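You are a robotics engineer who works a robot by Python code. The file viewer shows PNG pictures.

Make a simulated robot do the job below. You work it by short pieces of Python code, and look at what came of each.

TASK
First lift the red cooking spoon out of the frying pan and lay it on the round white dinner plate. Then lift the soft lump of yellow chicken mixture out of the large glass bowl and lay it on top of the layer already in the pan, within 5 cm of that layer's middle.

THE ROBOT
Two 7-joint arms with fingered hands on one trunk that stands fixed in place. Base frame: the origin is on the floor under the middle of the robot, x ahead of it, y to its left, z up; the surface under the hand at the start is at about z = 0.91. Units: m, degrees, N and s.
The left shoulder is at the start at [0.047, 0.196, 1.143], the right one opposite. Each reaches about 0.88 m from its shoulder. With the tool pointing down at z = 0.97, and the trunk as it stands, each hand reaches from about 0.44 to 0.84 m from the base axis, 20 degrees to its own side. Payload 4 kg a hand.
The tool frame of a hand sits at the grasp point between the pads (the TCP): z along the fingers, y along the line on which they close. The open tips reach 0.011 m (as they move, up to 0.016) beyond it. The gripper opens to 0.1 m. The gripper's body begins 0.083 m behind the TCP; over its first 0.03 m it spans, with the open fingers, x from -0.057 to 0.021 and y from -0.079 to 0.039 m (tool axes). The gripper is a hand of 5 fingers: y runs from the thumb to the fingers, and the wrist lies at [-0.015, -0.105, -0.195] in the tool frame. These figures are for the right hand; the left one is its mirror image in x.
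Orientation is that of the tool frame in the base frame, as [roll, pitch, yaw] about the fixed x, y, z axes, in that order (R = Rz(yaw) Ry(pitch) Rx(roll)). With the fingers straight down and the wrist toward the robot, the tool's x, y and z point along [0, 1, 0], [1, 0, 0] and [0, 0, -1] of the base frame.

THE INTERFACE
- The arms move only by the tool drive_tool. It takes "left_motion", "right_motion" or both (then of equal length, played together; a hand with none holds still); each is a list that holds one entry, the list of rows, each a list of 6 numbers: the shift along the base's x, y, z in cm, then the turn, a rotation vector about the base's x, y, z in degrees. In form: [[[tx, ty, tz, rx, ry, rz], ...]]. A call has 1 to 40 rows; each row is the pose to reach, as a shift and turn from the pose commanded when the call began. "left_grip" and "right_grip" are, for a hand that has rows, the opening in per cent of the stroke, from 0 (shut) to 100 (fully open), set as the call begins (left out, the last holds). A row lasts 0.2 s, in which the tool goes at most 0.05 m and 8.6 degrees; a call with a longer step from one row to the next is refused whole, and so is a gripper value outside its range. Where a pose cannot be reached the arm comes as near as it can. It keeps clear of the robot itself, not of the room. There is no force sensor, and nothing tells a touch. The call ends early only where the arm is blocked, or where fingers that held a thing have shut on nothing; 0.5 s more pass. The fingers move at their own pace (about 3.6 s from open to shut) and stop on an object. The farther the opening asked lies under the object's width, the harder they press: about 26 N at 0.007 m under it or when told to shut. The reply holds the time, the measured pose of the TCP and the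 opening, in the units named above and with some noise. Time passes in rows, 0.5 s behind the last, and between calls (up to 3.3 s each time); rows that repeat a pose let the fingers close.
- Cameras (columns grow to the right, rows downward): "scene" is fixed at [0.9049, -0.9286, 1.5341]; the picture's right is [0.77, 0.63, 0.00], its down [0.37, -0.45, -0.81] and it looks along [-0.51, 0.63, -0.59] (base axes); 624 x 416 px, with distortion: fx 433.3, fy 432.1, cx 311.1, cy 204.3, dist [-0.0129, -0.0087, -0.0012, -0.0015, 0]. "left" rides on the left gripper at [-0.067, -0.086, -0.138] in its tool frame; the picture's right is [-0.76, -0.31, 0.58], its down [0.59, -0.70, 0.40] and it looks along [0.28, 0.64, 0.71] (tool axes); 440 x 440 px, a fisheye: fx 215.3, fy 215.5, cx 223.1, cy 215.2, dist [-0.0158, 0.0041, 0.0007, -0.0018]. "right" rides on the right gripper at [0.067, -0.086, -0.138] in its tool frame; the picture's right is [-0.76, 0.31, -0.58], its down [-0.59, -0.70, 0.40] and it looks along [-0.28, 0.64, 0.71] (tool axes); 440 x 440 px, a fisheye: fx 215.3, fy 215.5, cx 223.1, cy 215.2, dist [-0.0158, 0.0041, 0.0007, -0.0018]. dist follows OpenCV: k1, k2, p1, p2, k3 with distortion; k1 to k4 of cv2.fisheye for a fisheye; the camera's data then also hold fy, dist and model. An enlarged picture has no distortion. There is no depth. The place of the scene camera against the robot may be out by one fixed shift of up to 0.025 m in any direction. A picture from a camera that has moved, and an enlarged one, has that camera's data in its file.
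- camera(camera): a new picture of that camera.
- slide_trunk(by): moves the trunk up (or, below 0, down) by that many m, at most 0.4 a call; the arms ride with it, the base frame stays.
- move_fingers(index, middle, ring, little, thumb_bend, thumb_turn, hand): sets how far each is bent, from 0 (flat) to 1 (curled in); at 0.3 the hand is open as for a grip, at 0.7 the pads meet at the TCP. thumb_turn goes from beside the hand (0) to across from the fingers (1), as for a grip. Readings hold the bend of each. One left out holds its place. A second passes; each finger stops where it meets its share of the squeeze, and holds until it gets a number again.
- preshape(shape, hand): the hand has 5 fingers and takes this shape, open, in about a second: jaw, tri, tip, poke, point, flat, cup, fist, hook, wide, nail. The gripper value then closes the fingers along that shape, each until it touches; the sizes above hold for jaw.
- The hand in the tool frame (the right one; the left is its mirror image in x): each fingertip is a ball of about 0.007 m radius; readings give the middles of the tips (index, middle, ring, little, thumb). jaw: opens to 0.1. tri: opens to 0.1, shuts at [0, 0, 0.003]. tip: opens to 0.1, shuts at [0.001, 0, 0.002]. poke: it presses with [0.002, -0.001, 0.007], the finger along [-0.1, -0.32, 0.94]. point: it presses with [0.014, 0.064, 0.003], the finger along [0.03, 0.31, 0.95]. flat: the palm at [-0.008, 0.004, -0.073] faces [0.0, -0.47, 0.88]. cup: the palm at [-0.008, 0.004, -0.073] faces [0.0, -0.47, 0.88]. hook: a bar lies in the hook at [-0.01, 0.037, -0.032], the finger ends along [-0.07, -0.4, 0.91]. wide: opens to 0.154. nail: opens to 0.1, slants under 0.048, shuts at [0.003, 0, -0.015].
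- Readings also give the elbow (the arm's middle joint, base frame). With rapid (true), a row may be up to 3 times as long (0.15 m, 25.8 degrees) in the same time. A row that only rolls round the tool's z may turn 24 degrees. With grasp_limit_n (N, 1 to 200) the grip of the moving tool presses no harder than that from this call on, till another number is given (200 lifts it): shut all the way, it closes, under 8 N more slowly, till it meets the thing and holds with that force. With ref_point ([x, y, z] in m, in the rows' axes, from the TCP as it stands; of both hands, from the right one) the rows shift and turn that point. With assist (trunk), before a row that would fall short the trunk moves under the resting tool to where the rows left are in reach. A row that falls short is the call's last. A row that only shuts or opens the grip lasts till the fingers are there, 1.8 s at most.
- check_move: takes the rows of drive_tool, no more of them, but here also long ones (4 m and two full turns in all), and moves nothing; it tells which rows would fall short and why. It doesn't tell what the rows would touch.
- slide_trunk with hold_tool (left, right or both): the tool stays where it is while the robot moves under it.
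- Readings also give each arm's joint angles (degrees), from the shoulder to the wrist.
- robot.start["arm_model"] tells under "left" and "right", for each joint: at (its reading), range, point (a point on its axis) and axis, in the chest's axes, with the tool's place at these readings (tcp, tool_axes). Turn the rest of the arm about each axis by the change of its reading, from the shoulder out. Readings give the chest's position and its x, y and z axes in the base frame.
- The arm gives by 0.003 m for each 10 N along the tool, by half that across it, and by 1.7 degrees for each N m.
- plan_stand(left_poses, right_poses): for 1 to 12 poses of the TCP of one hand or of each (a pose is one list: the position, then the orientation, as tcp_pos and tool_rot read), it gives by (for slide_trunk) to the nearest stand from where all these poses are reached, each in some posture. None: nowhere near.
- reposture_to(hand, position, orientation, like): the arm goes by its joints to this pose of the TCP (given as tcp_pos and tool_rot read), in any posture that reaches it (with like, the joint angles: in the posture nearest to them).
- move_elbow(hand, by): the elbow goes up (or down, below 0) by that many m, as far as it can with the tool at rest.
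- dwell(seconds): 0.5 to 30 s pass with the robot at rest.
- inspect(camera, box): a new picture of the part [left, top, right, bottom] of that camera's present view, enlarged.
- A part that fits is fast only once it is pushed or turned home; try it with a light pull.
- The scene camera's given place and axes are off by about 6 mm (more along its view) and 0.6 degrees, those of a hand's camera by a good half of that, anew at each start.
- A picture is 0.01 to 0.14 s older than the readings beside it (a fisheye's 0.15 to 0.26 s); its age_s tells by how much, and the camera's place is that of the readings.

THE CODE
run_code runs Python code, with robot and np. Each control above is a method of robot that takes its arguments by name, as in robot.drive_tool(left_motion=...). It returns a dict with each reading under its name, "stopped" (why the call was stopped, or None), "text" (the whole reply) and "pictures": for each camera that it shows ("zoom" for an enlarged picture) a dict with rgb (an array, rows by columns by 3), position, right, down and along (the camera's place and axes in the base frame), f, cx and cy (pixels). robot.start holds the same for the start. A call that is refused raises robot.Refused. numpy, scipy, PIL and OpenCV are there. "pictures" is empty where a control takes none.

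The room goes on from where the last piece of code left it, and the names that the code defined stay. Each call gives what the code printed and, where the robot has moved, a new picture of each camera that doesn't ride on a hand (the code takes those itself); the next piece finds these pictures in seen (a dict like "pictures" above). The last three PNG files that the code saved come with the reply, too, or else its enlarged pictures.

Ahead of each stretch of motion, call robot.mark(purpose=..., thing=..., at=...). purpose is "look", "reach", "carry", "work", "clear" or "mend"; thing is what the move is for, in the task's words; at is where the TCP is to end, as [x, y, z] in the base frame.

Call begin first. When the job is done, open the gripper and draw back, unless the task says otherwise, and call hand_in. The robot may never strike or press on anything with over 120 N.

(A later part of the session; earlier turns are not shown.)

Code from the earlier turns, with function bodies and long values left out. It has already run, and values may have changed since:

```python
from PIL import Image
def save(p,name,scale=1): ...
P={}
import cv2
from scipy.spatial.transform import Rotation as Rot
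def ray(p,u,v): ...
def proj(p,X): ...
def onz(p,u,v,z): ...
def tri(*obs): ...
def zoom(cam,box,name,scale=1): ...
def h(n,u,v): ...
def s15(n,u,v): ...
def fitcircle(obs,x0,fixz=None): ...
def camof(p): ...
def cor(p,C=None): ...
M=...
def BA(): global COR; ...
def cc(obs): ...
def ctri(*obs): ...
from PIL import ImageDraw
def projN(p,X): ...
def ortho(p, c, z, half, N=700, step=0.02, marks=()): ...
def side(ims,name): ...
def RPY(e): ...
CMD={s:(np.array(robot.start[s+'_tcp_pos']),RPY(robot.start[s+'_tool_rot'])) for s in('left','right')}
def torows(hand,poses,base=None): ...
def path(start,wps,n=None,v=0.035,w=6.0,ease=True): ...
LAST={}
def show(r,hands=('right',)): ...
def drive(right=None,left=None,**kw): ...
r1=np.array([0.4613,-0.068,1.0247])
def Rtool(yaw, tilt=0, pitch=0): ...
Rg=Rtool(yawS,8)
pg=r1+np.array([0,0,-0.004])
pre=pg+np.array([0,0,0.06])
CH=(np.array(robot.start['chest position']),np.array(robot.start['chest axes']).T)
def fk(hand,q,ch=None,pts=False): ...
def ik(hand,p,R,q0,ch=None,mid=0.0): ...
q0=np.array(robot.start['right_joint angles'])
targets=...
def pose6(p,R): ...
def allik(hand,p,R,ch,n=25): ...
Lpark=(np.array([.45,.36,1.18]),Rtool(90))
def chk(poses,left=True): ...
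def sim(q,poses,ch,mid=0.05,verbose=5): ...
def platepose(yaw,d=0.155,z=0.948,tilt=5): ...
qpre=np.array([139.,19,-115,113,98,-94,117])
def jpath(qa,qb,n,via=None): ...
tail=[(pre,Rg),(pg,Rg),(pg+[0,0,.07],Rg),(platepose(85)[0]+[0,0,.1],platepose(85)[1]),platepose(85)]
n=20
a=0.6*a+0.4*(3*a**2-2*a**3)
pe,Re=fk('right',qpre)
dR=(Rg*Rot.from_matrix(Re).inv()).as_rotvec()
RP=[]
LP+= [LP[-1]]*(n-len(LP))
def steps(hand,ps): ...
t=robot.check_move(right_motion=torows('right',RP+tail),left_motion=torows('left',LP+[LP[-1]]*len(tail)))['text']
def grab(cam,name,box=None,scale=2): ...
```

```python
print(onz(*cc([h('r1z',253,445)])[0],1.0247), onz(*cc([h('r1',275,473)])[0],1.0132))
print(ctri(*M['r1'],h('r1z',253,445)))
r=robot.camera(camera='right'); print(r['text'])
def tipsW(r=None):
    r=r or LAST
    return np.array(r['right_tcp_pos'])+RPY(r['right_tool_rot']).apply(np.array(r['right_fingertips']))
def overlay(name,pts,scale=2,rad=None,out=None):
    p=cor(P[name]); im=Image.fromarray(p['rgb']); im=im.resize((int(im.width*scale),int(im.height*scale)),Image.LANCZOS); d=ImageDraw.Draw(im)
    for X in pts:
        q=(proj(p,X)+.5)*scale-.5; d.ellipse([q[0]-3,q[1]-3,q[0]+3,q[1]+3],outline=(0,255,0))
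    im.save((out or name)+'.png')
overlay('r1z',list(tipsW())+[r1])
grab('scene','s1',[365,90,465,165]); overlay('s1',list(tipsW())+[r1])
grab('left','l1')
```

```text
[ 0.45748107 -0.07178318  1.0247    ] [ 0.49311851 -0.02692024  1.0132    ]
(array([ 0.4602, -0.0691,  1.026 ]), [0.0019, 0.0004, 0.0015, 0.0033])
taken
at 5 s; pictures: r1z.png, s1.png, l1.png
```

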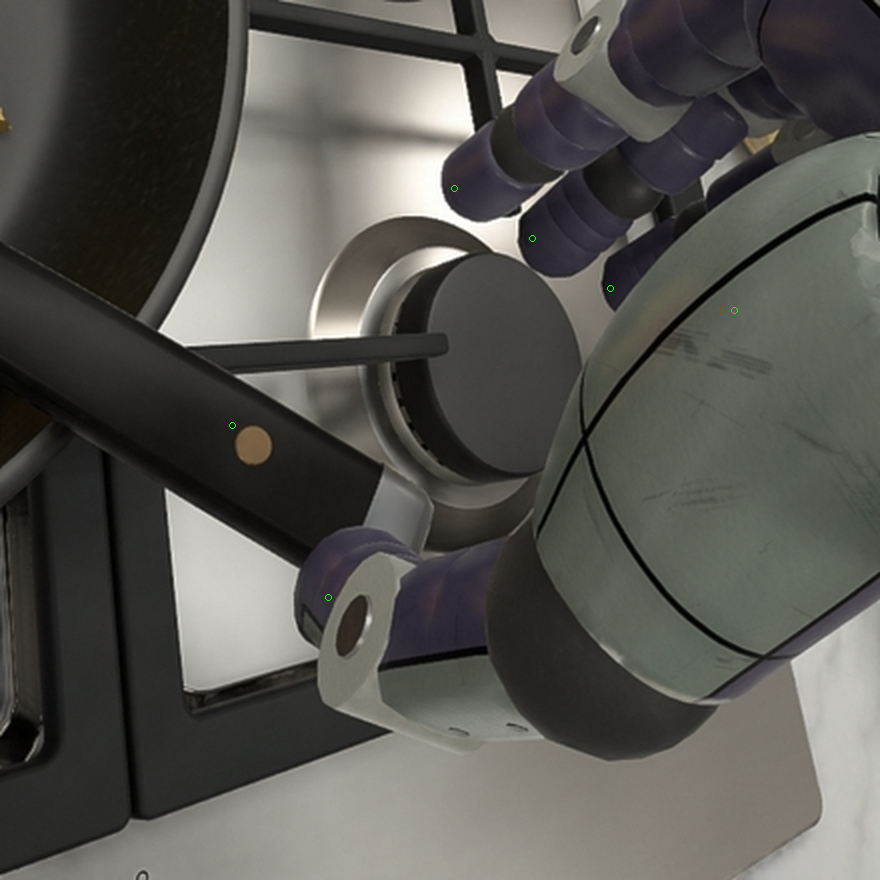

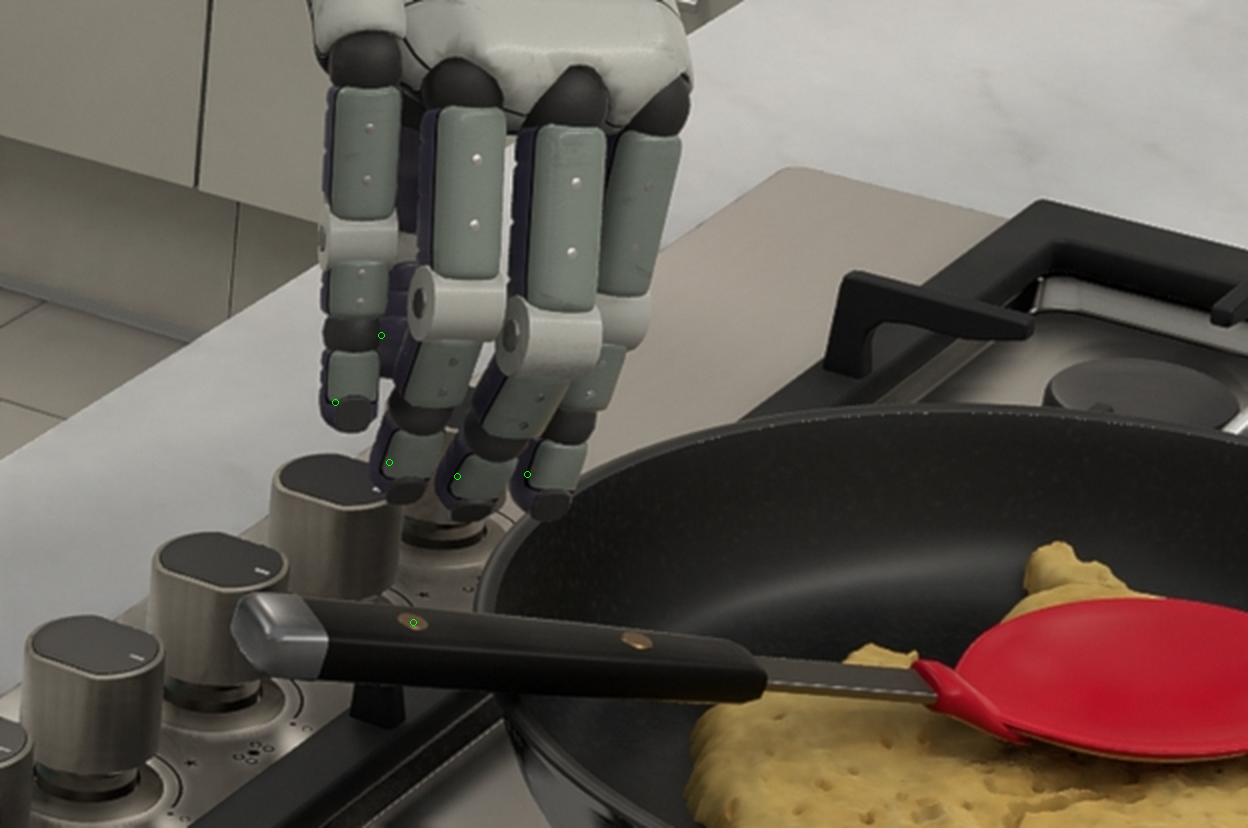

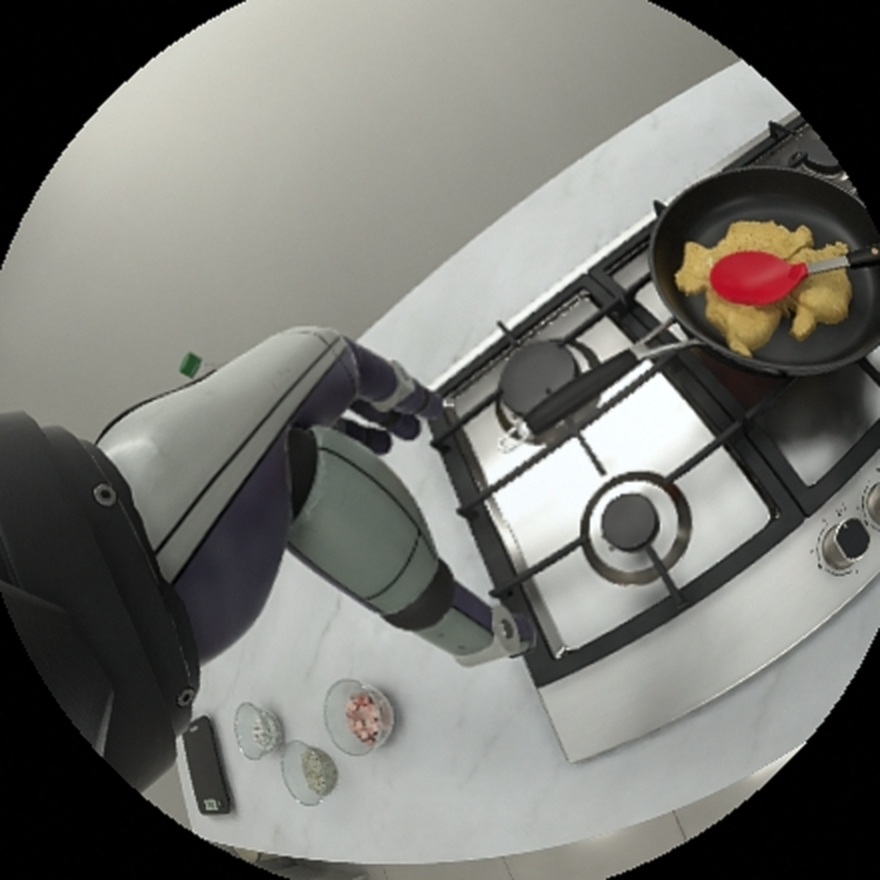

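```python
pg=np.array([0.458,-0.072,1.021])
robot.mark(purpose='reach',thing='red cooking spoon',at=[float(v) for v in pg])
drive(right=path(CMD['right'],[(pg,Rg)],n=5),right_grip=45)
grab('right','r2z',[150,190,290,330]); grab('scene','s2',[365,110,465,180])
```

```text
t 6.6 stopped None
right [0.4574, -0.0704, 1.0219] [-180.0, 8.3, 51.6] cmd [ 0.458 -0.072  1.021] [180.    8.   51.5] gap 0.0495 bend [0.49, 0.53, 0.52, 0.53, 0.52, 1.0] 
 tips [[0.0062, 0.0323, 0.0043], [-0.0109, 0.0285, 0.0041], [-0.0277, 0.03, 0.0012], [-0.0432, 0.0313, -0.012], [-0.0002, -0.0286, 0.0036]] 
 q [128.4, 21.2, -111.8, 116.9, 88.8, -97.4, 123.9] elbow [0.3309, -0.2959, 1.3097]
at 7 s; pictures: scene, r2z.png, s2.png
```

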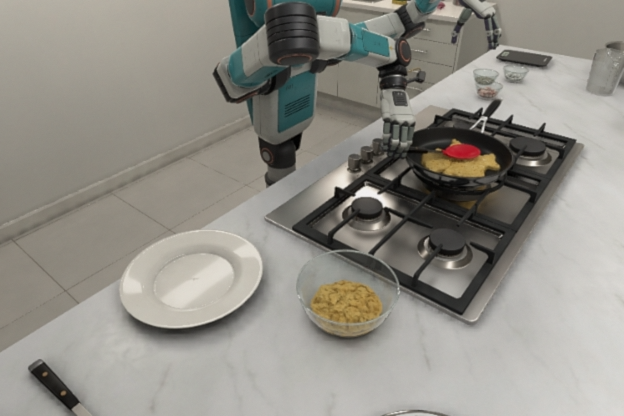

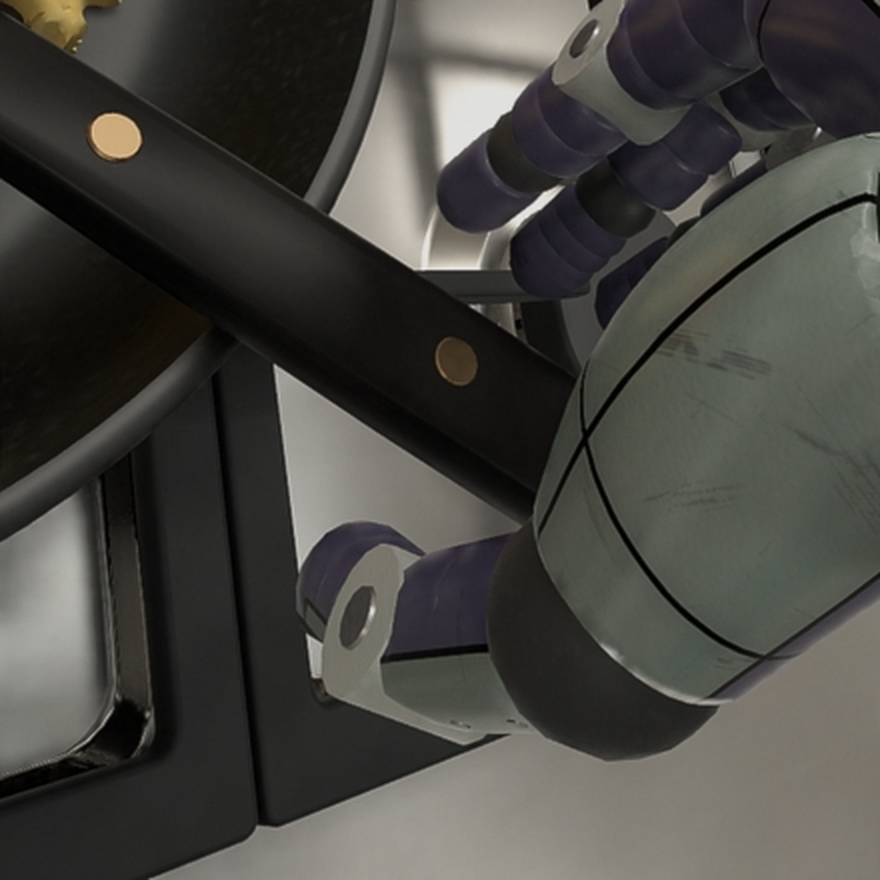

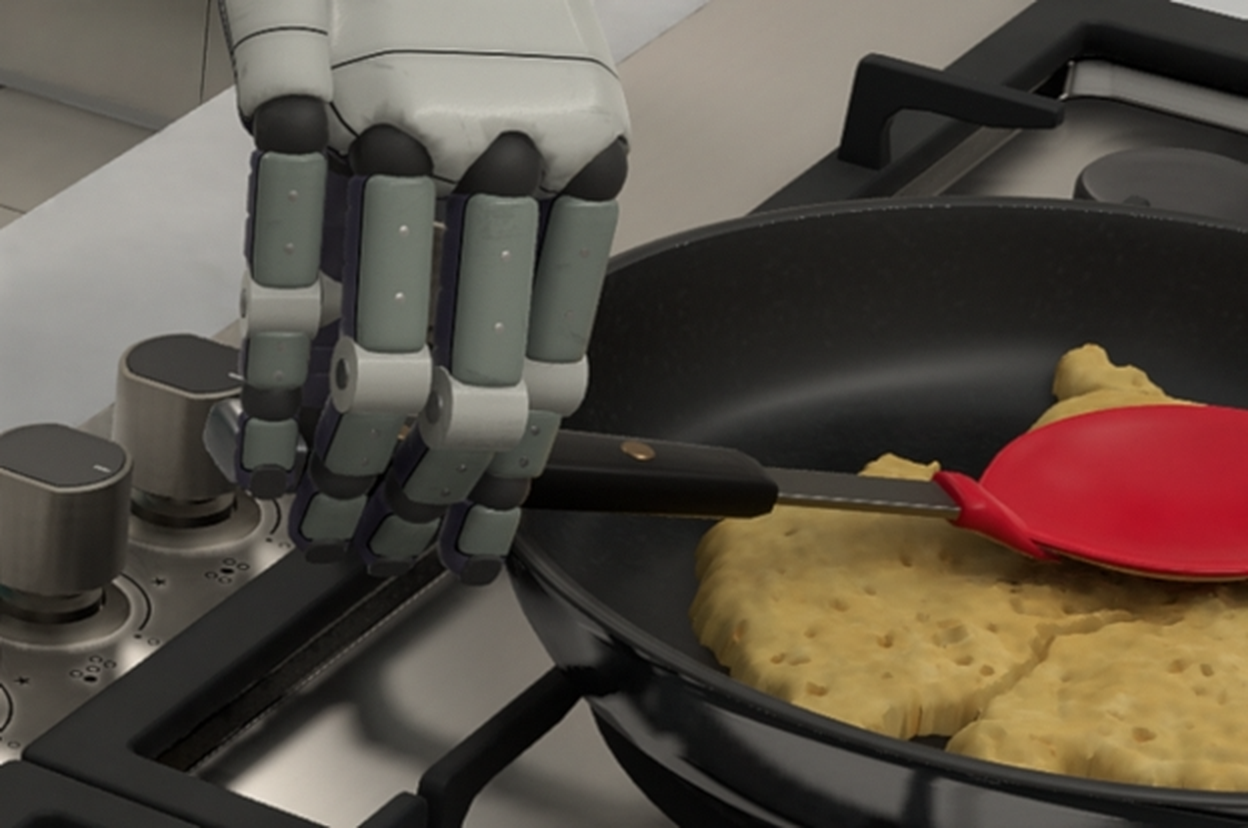

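```python
X1,e=ctri(h('r1z',253,445),h('r2z',457,361)); print(X1,e, ctri(h('r1',275,473),h('r2z',115,137)))
print(onz(*cc([h('r2z',457,361)])[0],1.0255))
if abs(X1[2]-1.0255)<0.006:
    drive(right=[CMD['right']],right_grip=0,grasp_limit_n=20)
    grab('right','r3z',[150,190,290,330]); grab('scene','s3',[365,110,465,180])
```

```text
[ 0.4585 -0.0735  1.0218] [0.0009, 0.0009] (array([ 0.4944, -0.0272,  1.0109]), [0.001, 0.001])
[ 0.45884866 -0.06964085  1.0255    ]
t 8.5 stopped None
right [0.4574, -0.0705, 1.0218] [-180.0, 8.2, 51.8] cmd [ 0.458 -0.072  1.021] [180.    8.   51.5] gap 0.0199 bend [0.59, 0.6, 0.62, 0.61, 0.63, 1.0] 
 tips [[0.0046, 0.0216, 0.0027], [-0.0088, 0.0181, 0.006], [-0.0284, 0.0176, -0.0006], [-0.0426, 0.0201, -0.0105], [0.0044, -0.0121, 0.0007]] 
 q [128.4, 21.2, -111.8, 116.9, 88.8, -97.4, 123.8] elbow [0.3309, -0.2959, 1.3097]
at 9 s; pictures: scene, r3z.png, s3.png
```

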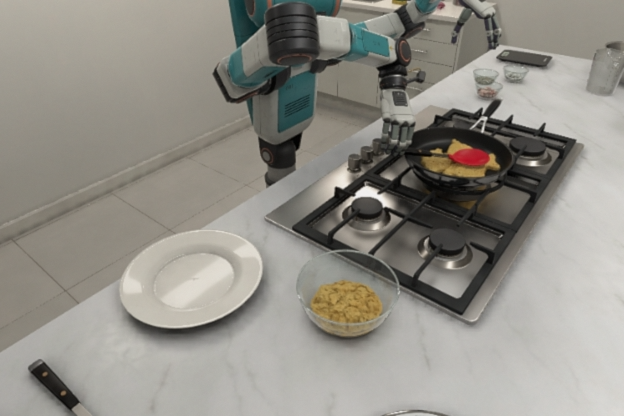

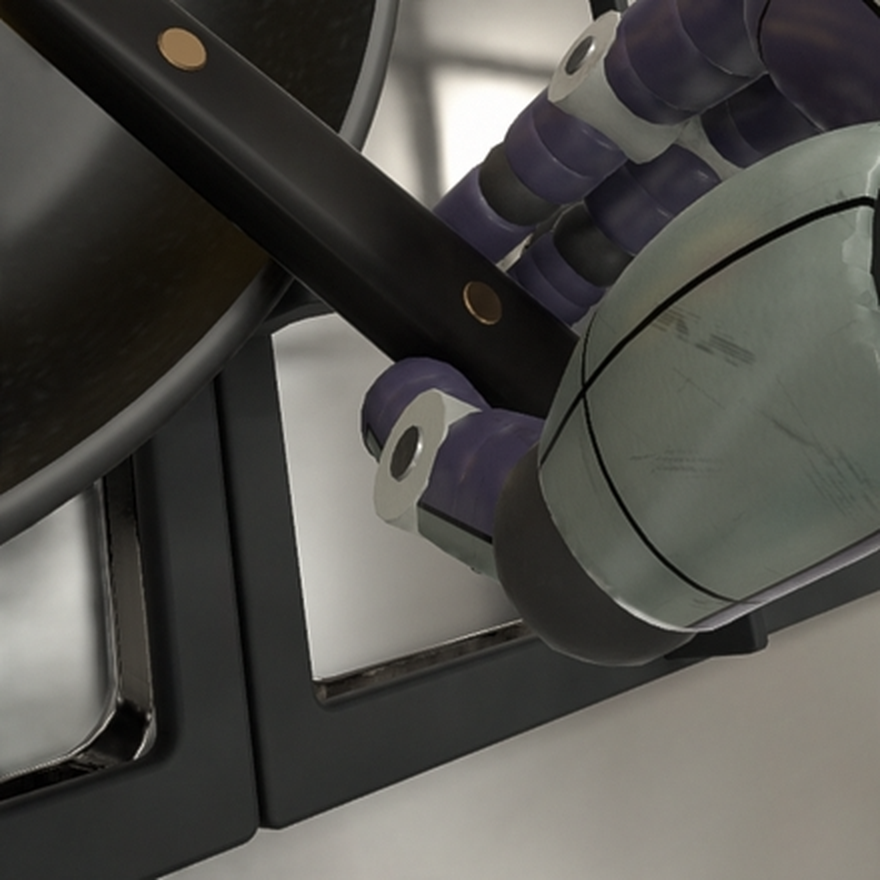

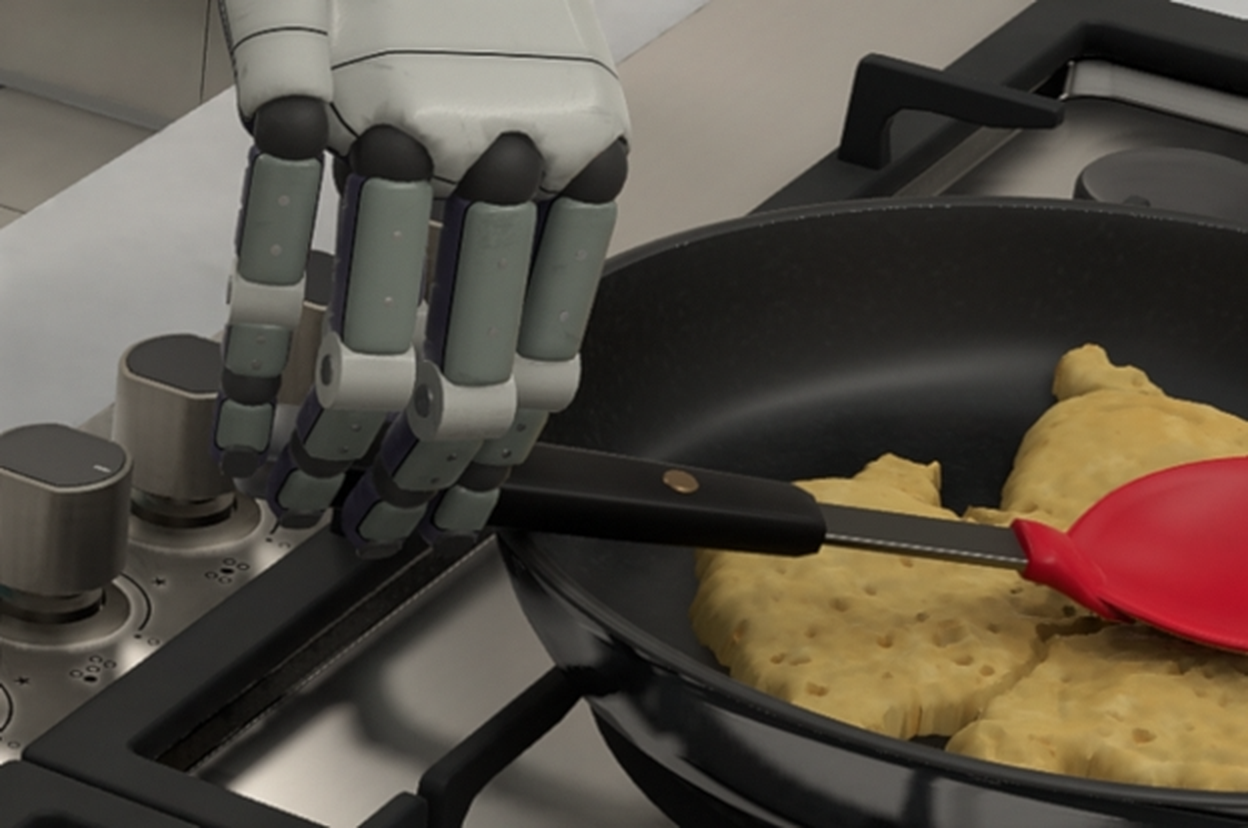

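```python
robot.mark(purpose='carry',thing='red cooking spoon',at=[float(v) for v in platepose(75)[0]])
drive(right=path(CMD['right'],[(pg+[0,0,.075],Rg)],n=7))
grab('right','r4'); grab('right','r4z',[10,110,230,310]); grab('scene','s4',[375,80,515,175])
```

```text
t 10.5 stopped None
right [0.4565, -0.0708, 1.0969] [-179.9, 8.3, 51.5] cmd [ 0.458 -0.072  1.096] [180.    8.   51.5] gap 0.0173 bend [0.59, 0.62, 0.65, 0.63, 0.65, 1.0] 
 tips [[0.006, 0.0228, 0.0023], [-0.0155, 0.0147, 0.0052], [-0.0278, 0.014, 0.0003], [-0.0437, 0.0174, -0.0112], [0.0011, -0.0126, 0.0027]] 
 q [136.6, 21.8, -109.1, 112.3, 96.4, -100.1, 116.1] elbow [0.2992, -0.2963, 1.3514]
at 11 s; pictures: scene, r4.png, r4z.png, s4.png
```

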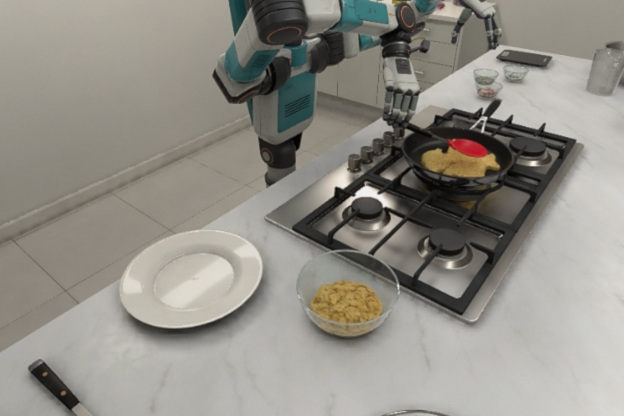

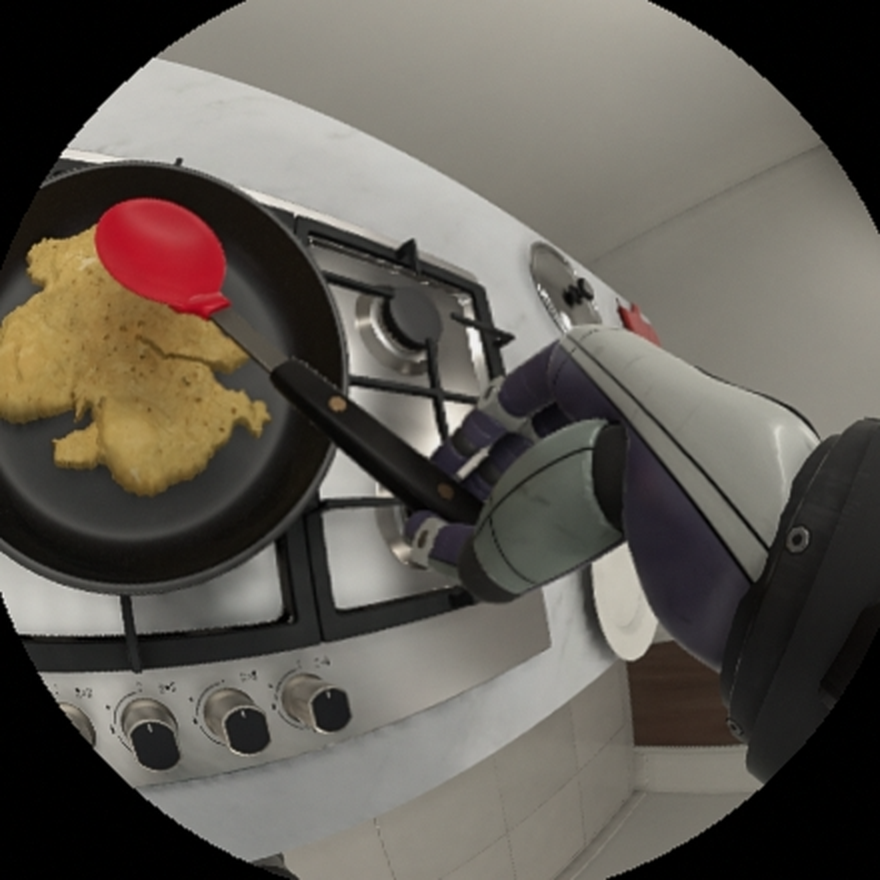

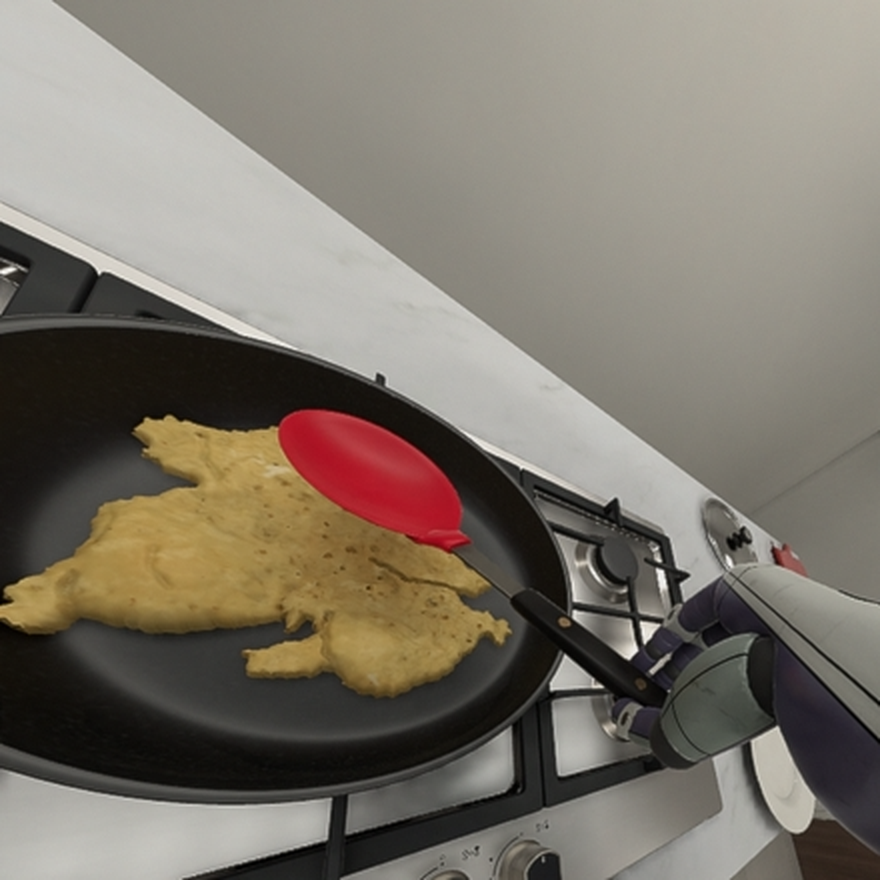

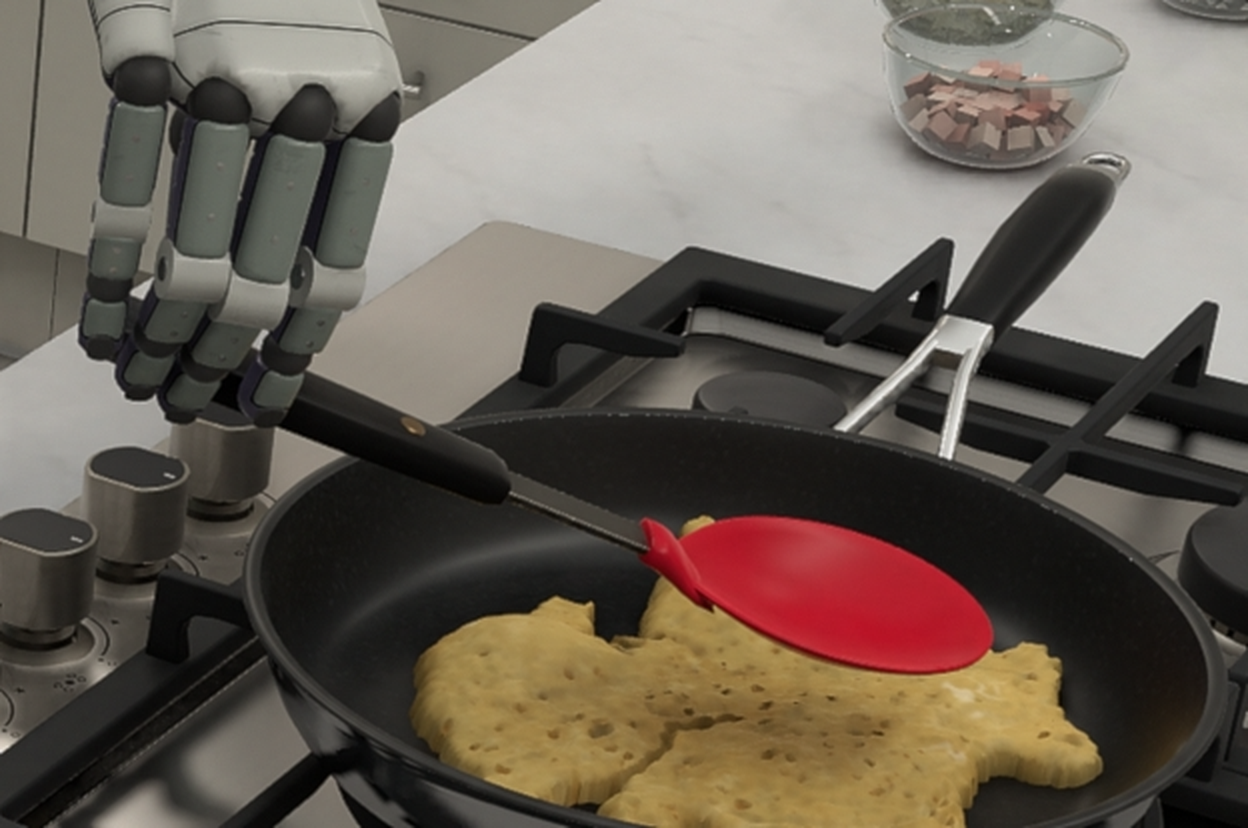

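```python
grab('right','r5'); grab('scene','s5',[375,80,515,175]); grab('right','r5z',[150,190,290,330])
def redstats(n):
    a=P[n]['rgb'].astype(int); m=((a[...,0]>110)&(a[...,0]>2.2*a[...,1])&(a[...,0]>1.8*a[...,2])).astype(np.uint8)
    k,l,st,c=cv2.connectedComponentsWithStats(m); i=1+np.argmax(st[1:,4]); return c[i].round(2),st[i]
for n in['r4','r5','s4','s5']: print(n,redstats(n))
B,e=ctri((P['r4'],*redstats('r4')[0]),(P['s4'],*redstats('s4')[0])); R2,e2=ctri(h('r4',338,403),h('s4',412,426)); N_,e3=ctri(h('r4',219,315),h('s4',645,537))
print(B,e,R2,e2,N_,e3); d=B-R2; print(np.degrees(np.arctan2(d[1],d[0])),np.degrees(np.arctan2(d[2],np.hypot(*d[:2]))),np.linalg.norm(d))
```

```text
r4 (array([ 81.26, 127.16]), array([  48,   99,   67,   61, 2830], dtype=int32))
r5 (array([ 81.3 , 127.15]), array([  48,   99,   67,   61, 2837], dtype=int32))
s4 (array([414.66, 295.52]), array([ 321,  258,  176,   79, 8563], dtype=int32))
s5 (array([414.68, 295.51]), array([ 321,  258,  176,   79, 8560], dtype=int32))
[0.6065 0.0375 1.0246] [0.0021, 0.0021] [ 0.5083 -0.0416  1.0762] [0.0007, 0.0007] [0.5629 0.0037 1.0414] [0.0015, 0.0015]
38.85140848698005 -22.255063670844677 0.13624466962050302
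at 11 s; pictures: r5.png, s5.png, r5z.png
```

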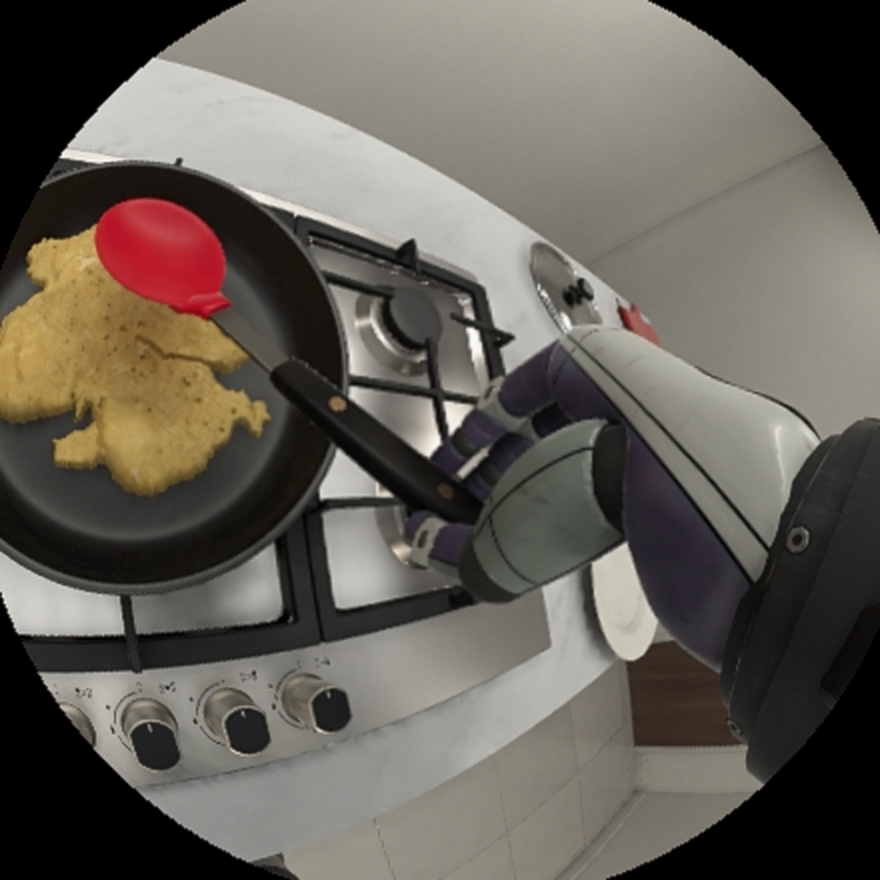

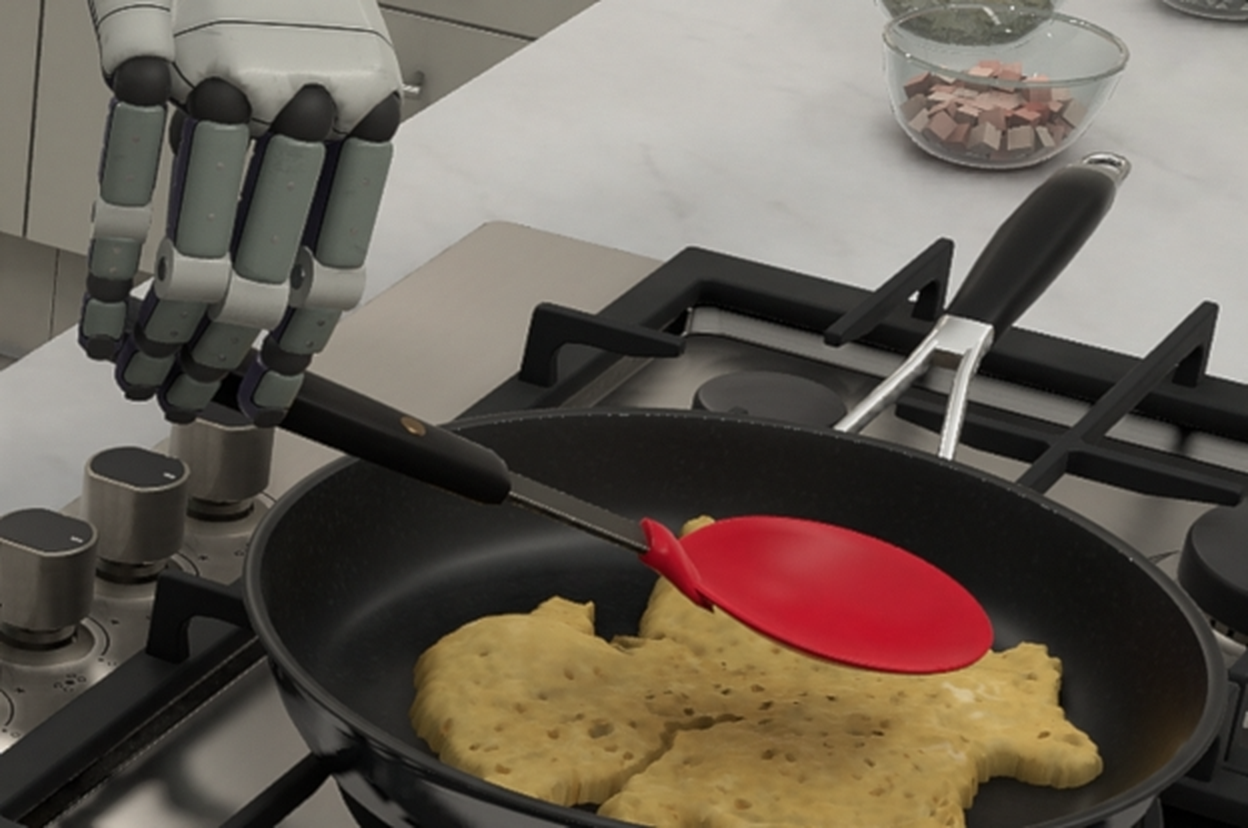

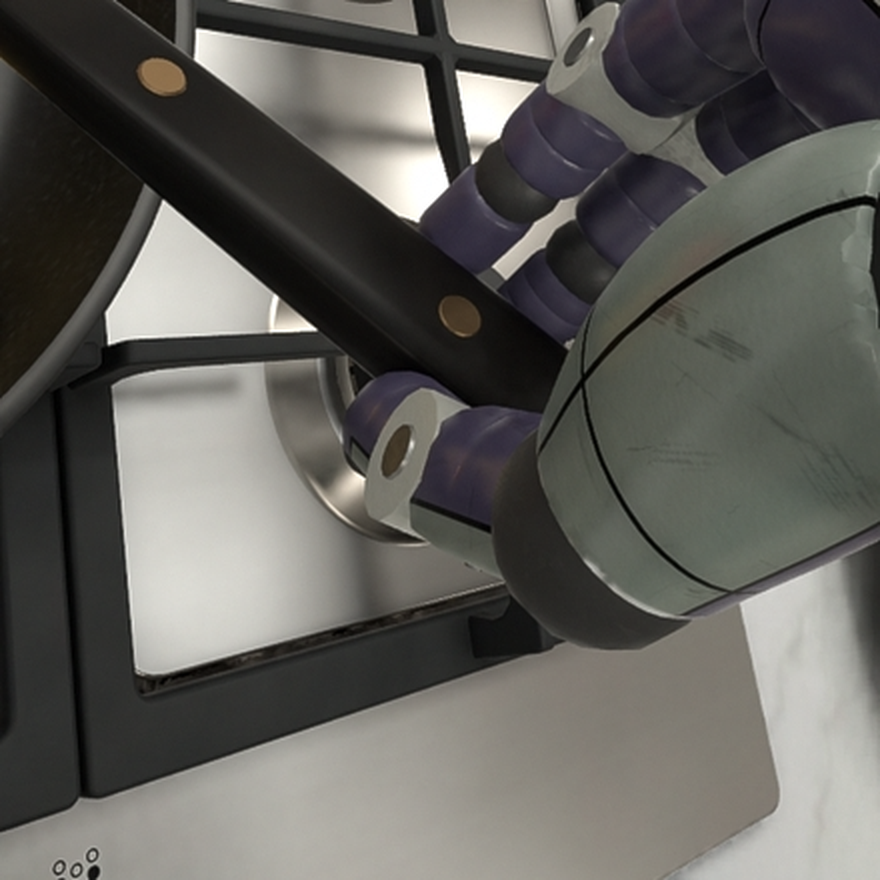

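```python
pm,Rm=np.array(LAST['right_tcp_pos']),RPY(LAST['right_tool_rot'])
Bt=Rm.inv().apply(B-pm); R2t=Rm.inv().apply(R2-pm); print(Bt,R2t)
def spoonpose(Bw,head,slope,Rref,roll=0):
    d=Rref.apply(Bt-R2t); d/=np.linalg.norm(d); h0=np.arctan2(d[1],d[0]); s0=np.arcsin(d[2])
    ax=np.array([np.sin(h0),-np.cos(h0),0])
    R=Rot.from_rotvec([0,0,np.radians(head)-h0])*Rot.from_rotvec(ax*(np.radians(slope)-s0))*Rot.from_rotvec(d*np.radians(roll))*Rref
    return (np.array(Bw)-R.apply(Bt),R)
HEAD=72; uh=np.array([np.cos(np.radians(HEAD)),np.sin(np.radians(HEAD)),0]); PC=np.array([.333,-.6106,0])
Bfin=PC+0.03*uh+[0,0,.935]
fin=spoonpose(Bfin,HEAD,-7.5,Rm,-3); print(fin[0],fin[1].as_euler('xyz',degrees=True))
m1R=spoonpose(B,41,-12,Rm,-1)[1]; m1=(np.array([.455,-.115,1.112]),m1R); print('bowl at m1',m1[0]+m1R.apply(Bt))
over=(fin[0]+[0,0,.06],fin[1])
m2=(np.array([.40,-.45,1.09]),spoonpose(B,58,-7.5,Rm,-3)[1])
A=path(CMD['right'],[m1],n=5); Bp=path(m1,[m2,over],v=0.032)
print(len(Bp)); t=chk(A+Bp+[fin],left=False); print(t)
if t.startswith('every'):
    robot.mark(purpose='carry',thing='red cooking spoon',at=[float(v) for v in fin[0]])
    drive(right=A); grab('right','r6'); print(redstats('r5'),redstats('r6'))
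```

```text
[0.1867048  0.0500528  0.04574073] [0.05750948 0.02238351 0.01249034]
[ 0.27223895 -0.76659964  0.95735951] [173.97109356  -5.43689957  85.27107796]
bowl at m1 [0.60831175 0.00542031 1.07391276]
28
every row is in reach
t 12.0 stopped None
right [0.4556, -0.1136, 1.1125] [177.1, -1.4, 53.6] cmd [ 0.455 -0.115  1.112] [176.9  -1.5  53.8] gap 0.0165 bend [0.6, 0.62, 0.65, 0.63, 0.65, 1.0] 
 tips [[0.0049, 0.0211, 0.0027], [-0.0124, 0.0149, 0.0049], [-0.0278, 0.014, 0.0003], [-0.0437, 0.0174, -0.0112], [0.0003, -0.014, 0.0029]] 
 q [139.6, 34.2, -108.3, 123.3, 89.0, -96.3, 118.0] elbow [0.2693, -0.3615, 1.346]
(array([ 81.3 , 127.15]), array([  48,   99,   67,   61, 2837], dtype=int32)) (array([ 74.96, 150.4 ]), array([  41,  125,   68,   54, 2595], dtype=int32))
at 12 s; pictures: scene, r6.png
```

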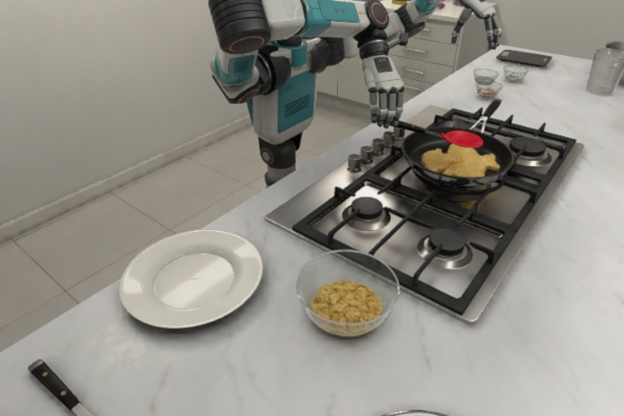

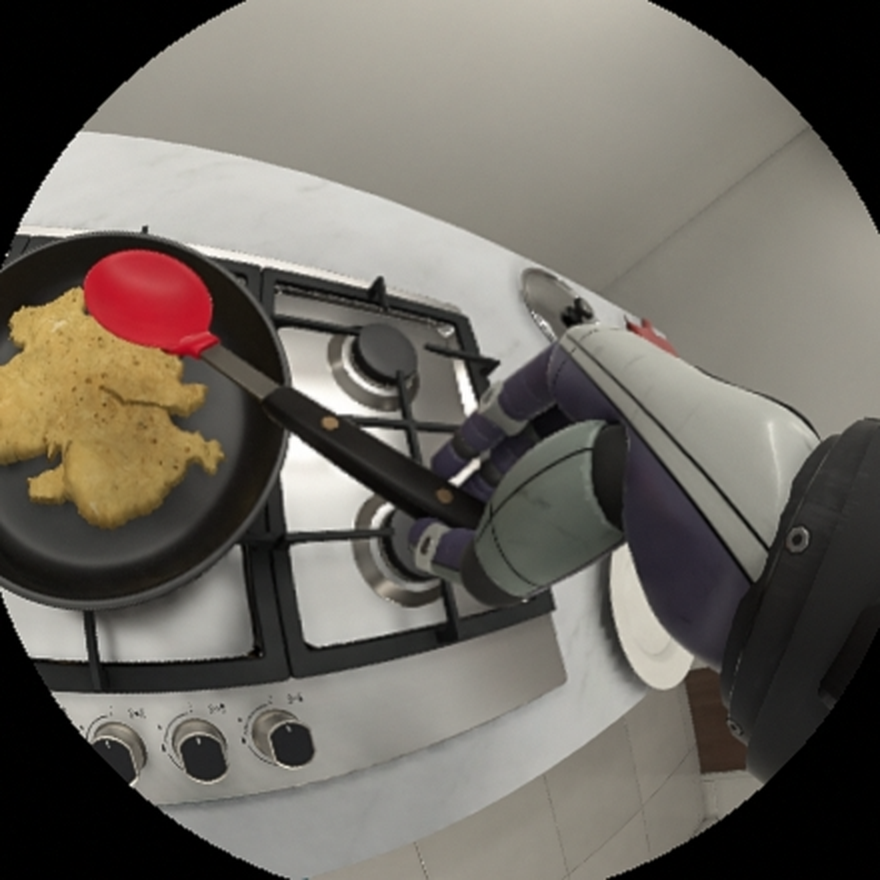

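```python
grab('right','r7'); grab('scene','s7',[360,80,500,175]); grab('right','r7z',[150,190,290,330])
print(redstats('r6'),redstats('r7'))
pm,Rm=np.array(LAST['right_tcp_pos']),RPY(LAST['right_tool_rot'])
B,e=ctri((P['r7'],*redstats('r7')[0]),(P['s7'],*redstats('s7')[0])); print(B,e,Rm.inv().apply(B-pm),Bt)
```

```text
(array([ 74.96, 150.4 ]), array([  41,  125,   68,   54, 2595], dtype=int32)) (array([ 75.  , 150.42]), array([  41,  125,   68,   54, 2595], dtype=int32))
[0.5952 0.0105 1.0548] [0.0007, 0.0007] [0.18126431 0.03552609 0.0640266 ] [0.1867048  0.0500528  0.04574073]
at 12 s; pictures: r7.png, s7.png, r7z.png
```

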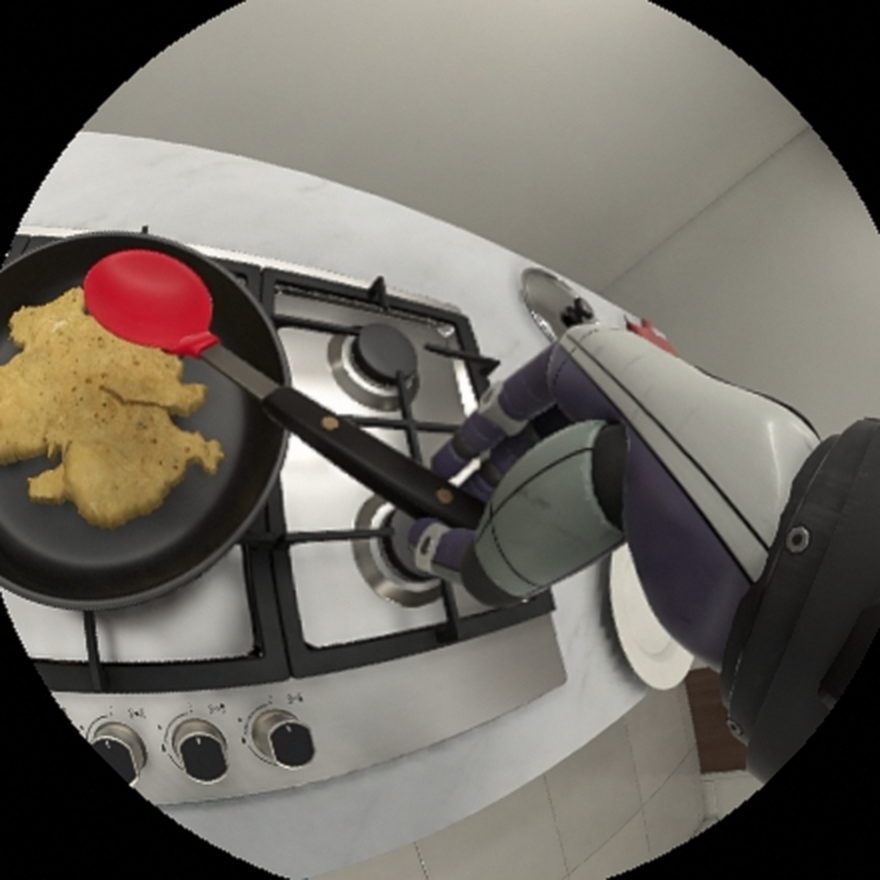

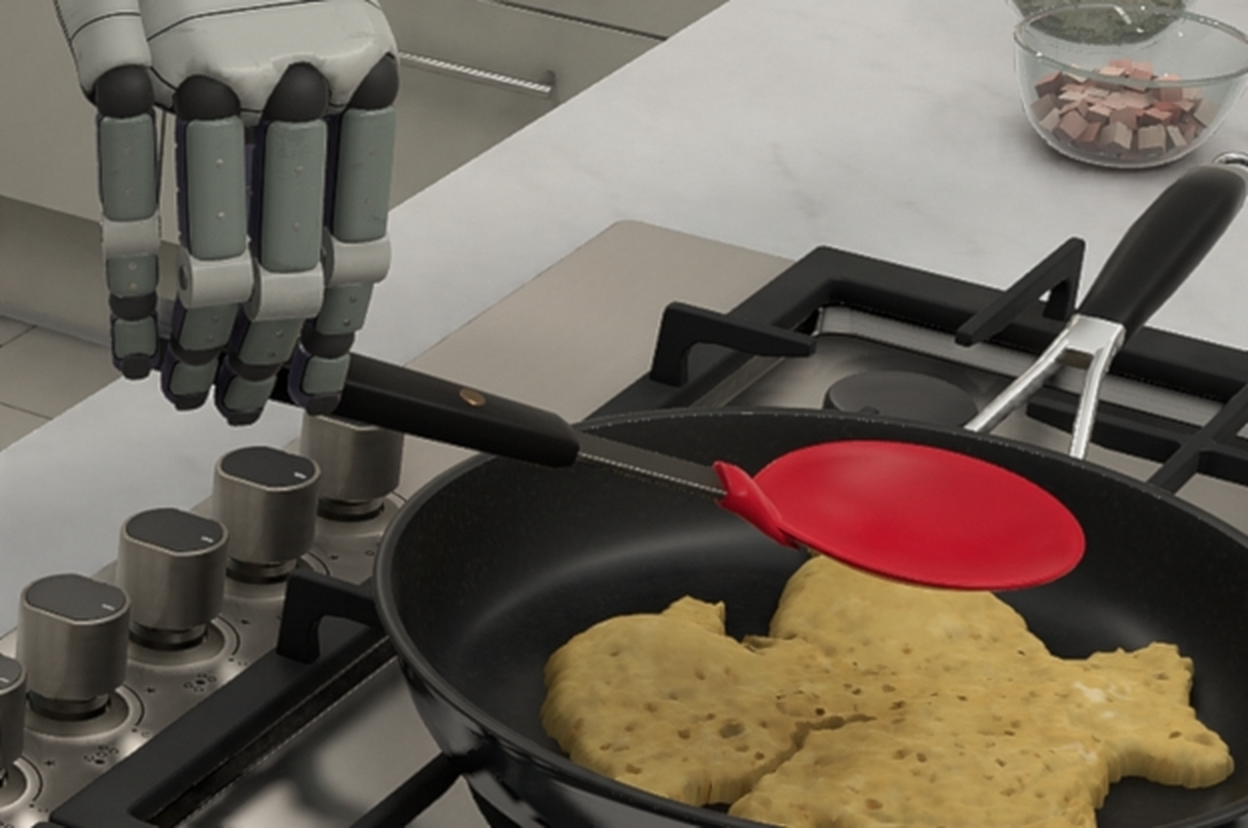

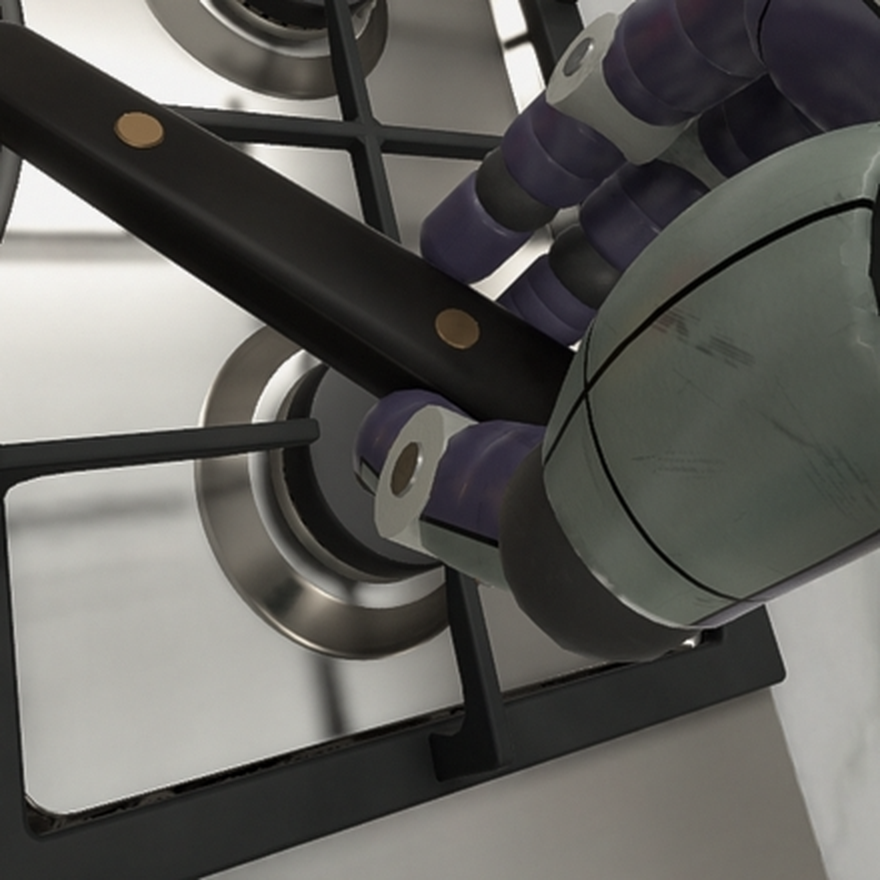

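```python
robot.mark(purpose='mend',thing='red cooking spoon',at=[float(v) for v in CMD['right'][0]])
drive(right=[CMD['right']],right_grip=0,grasp_limit_n=200)
def spoonB(tag,box):
    grab('right','r'+tag); grab('scene','s'+tag,box); grab('right','r'+tag+'z',[150,190,290,330])
    pm,Rm=np.array(LAST['right_tcp_pos']),RPY(LAST['right_tool_rot'])
    B,e=ctri((P['r'+tag],*redstats('r'+tag)[0]),(P['s'+tag],*redstats('s'+tag)[0])); print(redstats('r'+tag),B,e,Rm.inv().apply(B-pm).round(4)); return B,pm,Rm
B,pm,Rm=spoonB('8',[360,80,500,175])
```

```text
t 12.5 stopped None
right [0.4556, -0.1136, 1.1124] [177.1, -1.3, 53.6] cmd [ 0.455 -0.115  1.112] [176.9  -1.5  53.8] gap 0.0162 bend [0.61, 0.62, 0.65, 0.63, 0.66, 1.0] 
 tips [[0.0048, 0.0197, 0.0026], [-0.0122, 0.0145, 0.0052], [-0.029, 0.0149, -0.0011], [-0.0437, 0.0174, -0.0112], [0.0003, -0.014, 0.0029]] 
 q [139.6, 34.2, -108.4, 123.2, 89.0, -96.3, 118.0] elbow [0.2693, -0.3615, 1.346]
(array([ 73.61, 151.79]), array([  40,  126,   68,   54, 2636], dtype=int32)) [0.5933 0.0119 1.0545] [0.001, 0.001] [0.1814 0.0332 0.0638]
at 13 s; pictures: scene, r8.png, s8.png, r8z.png
```

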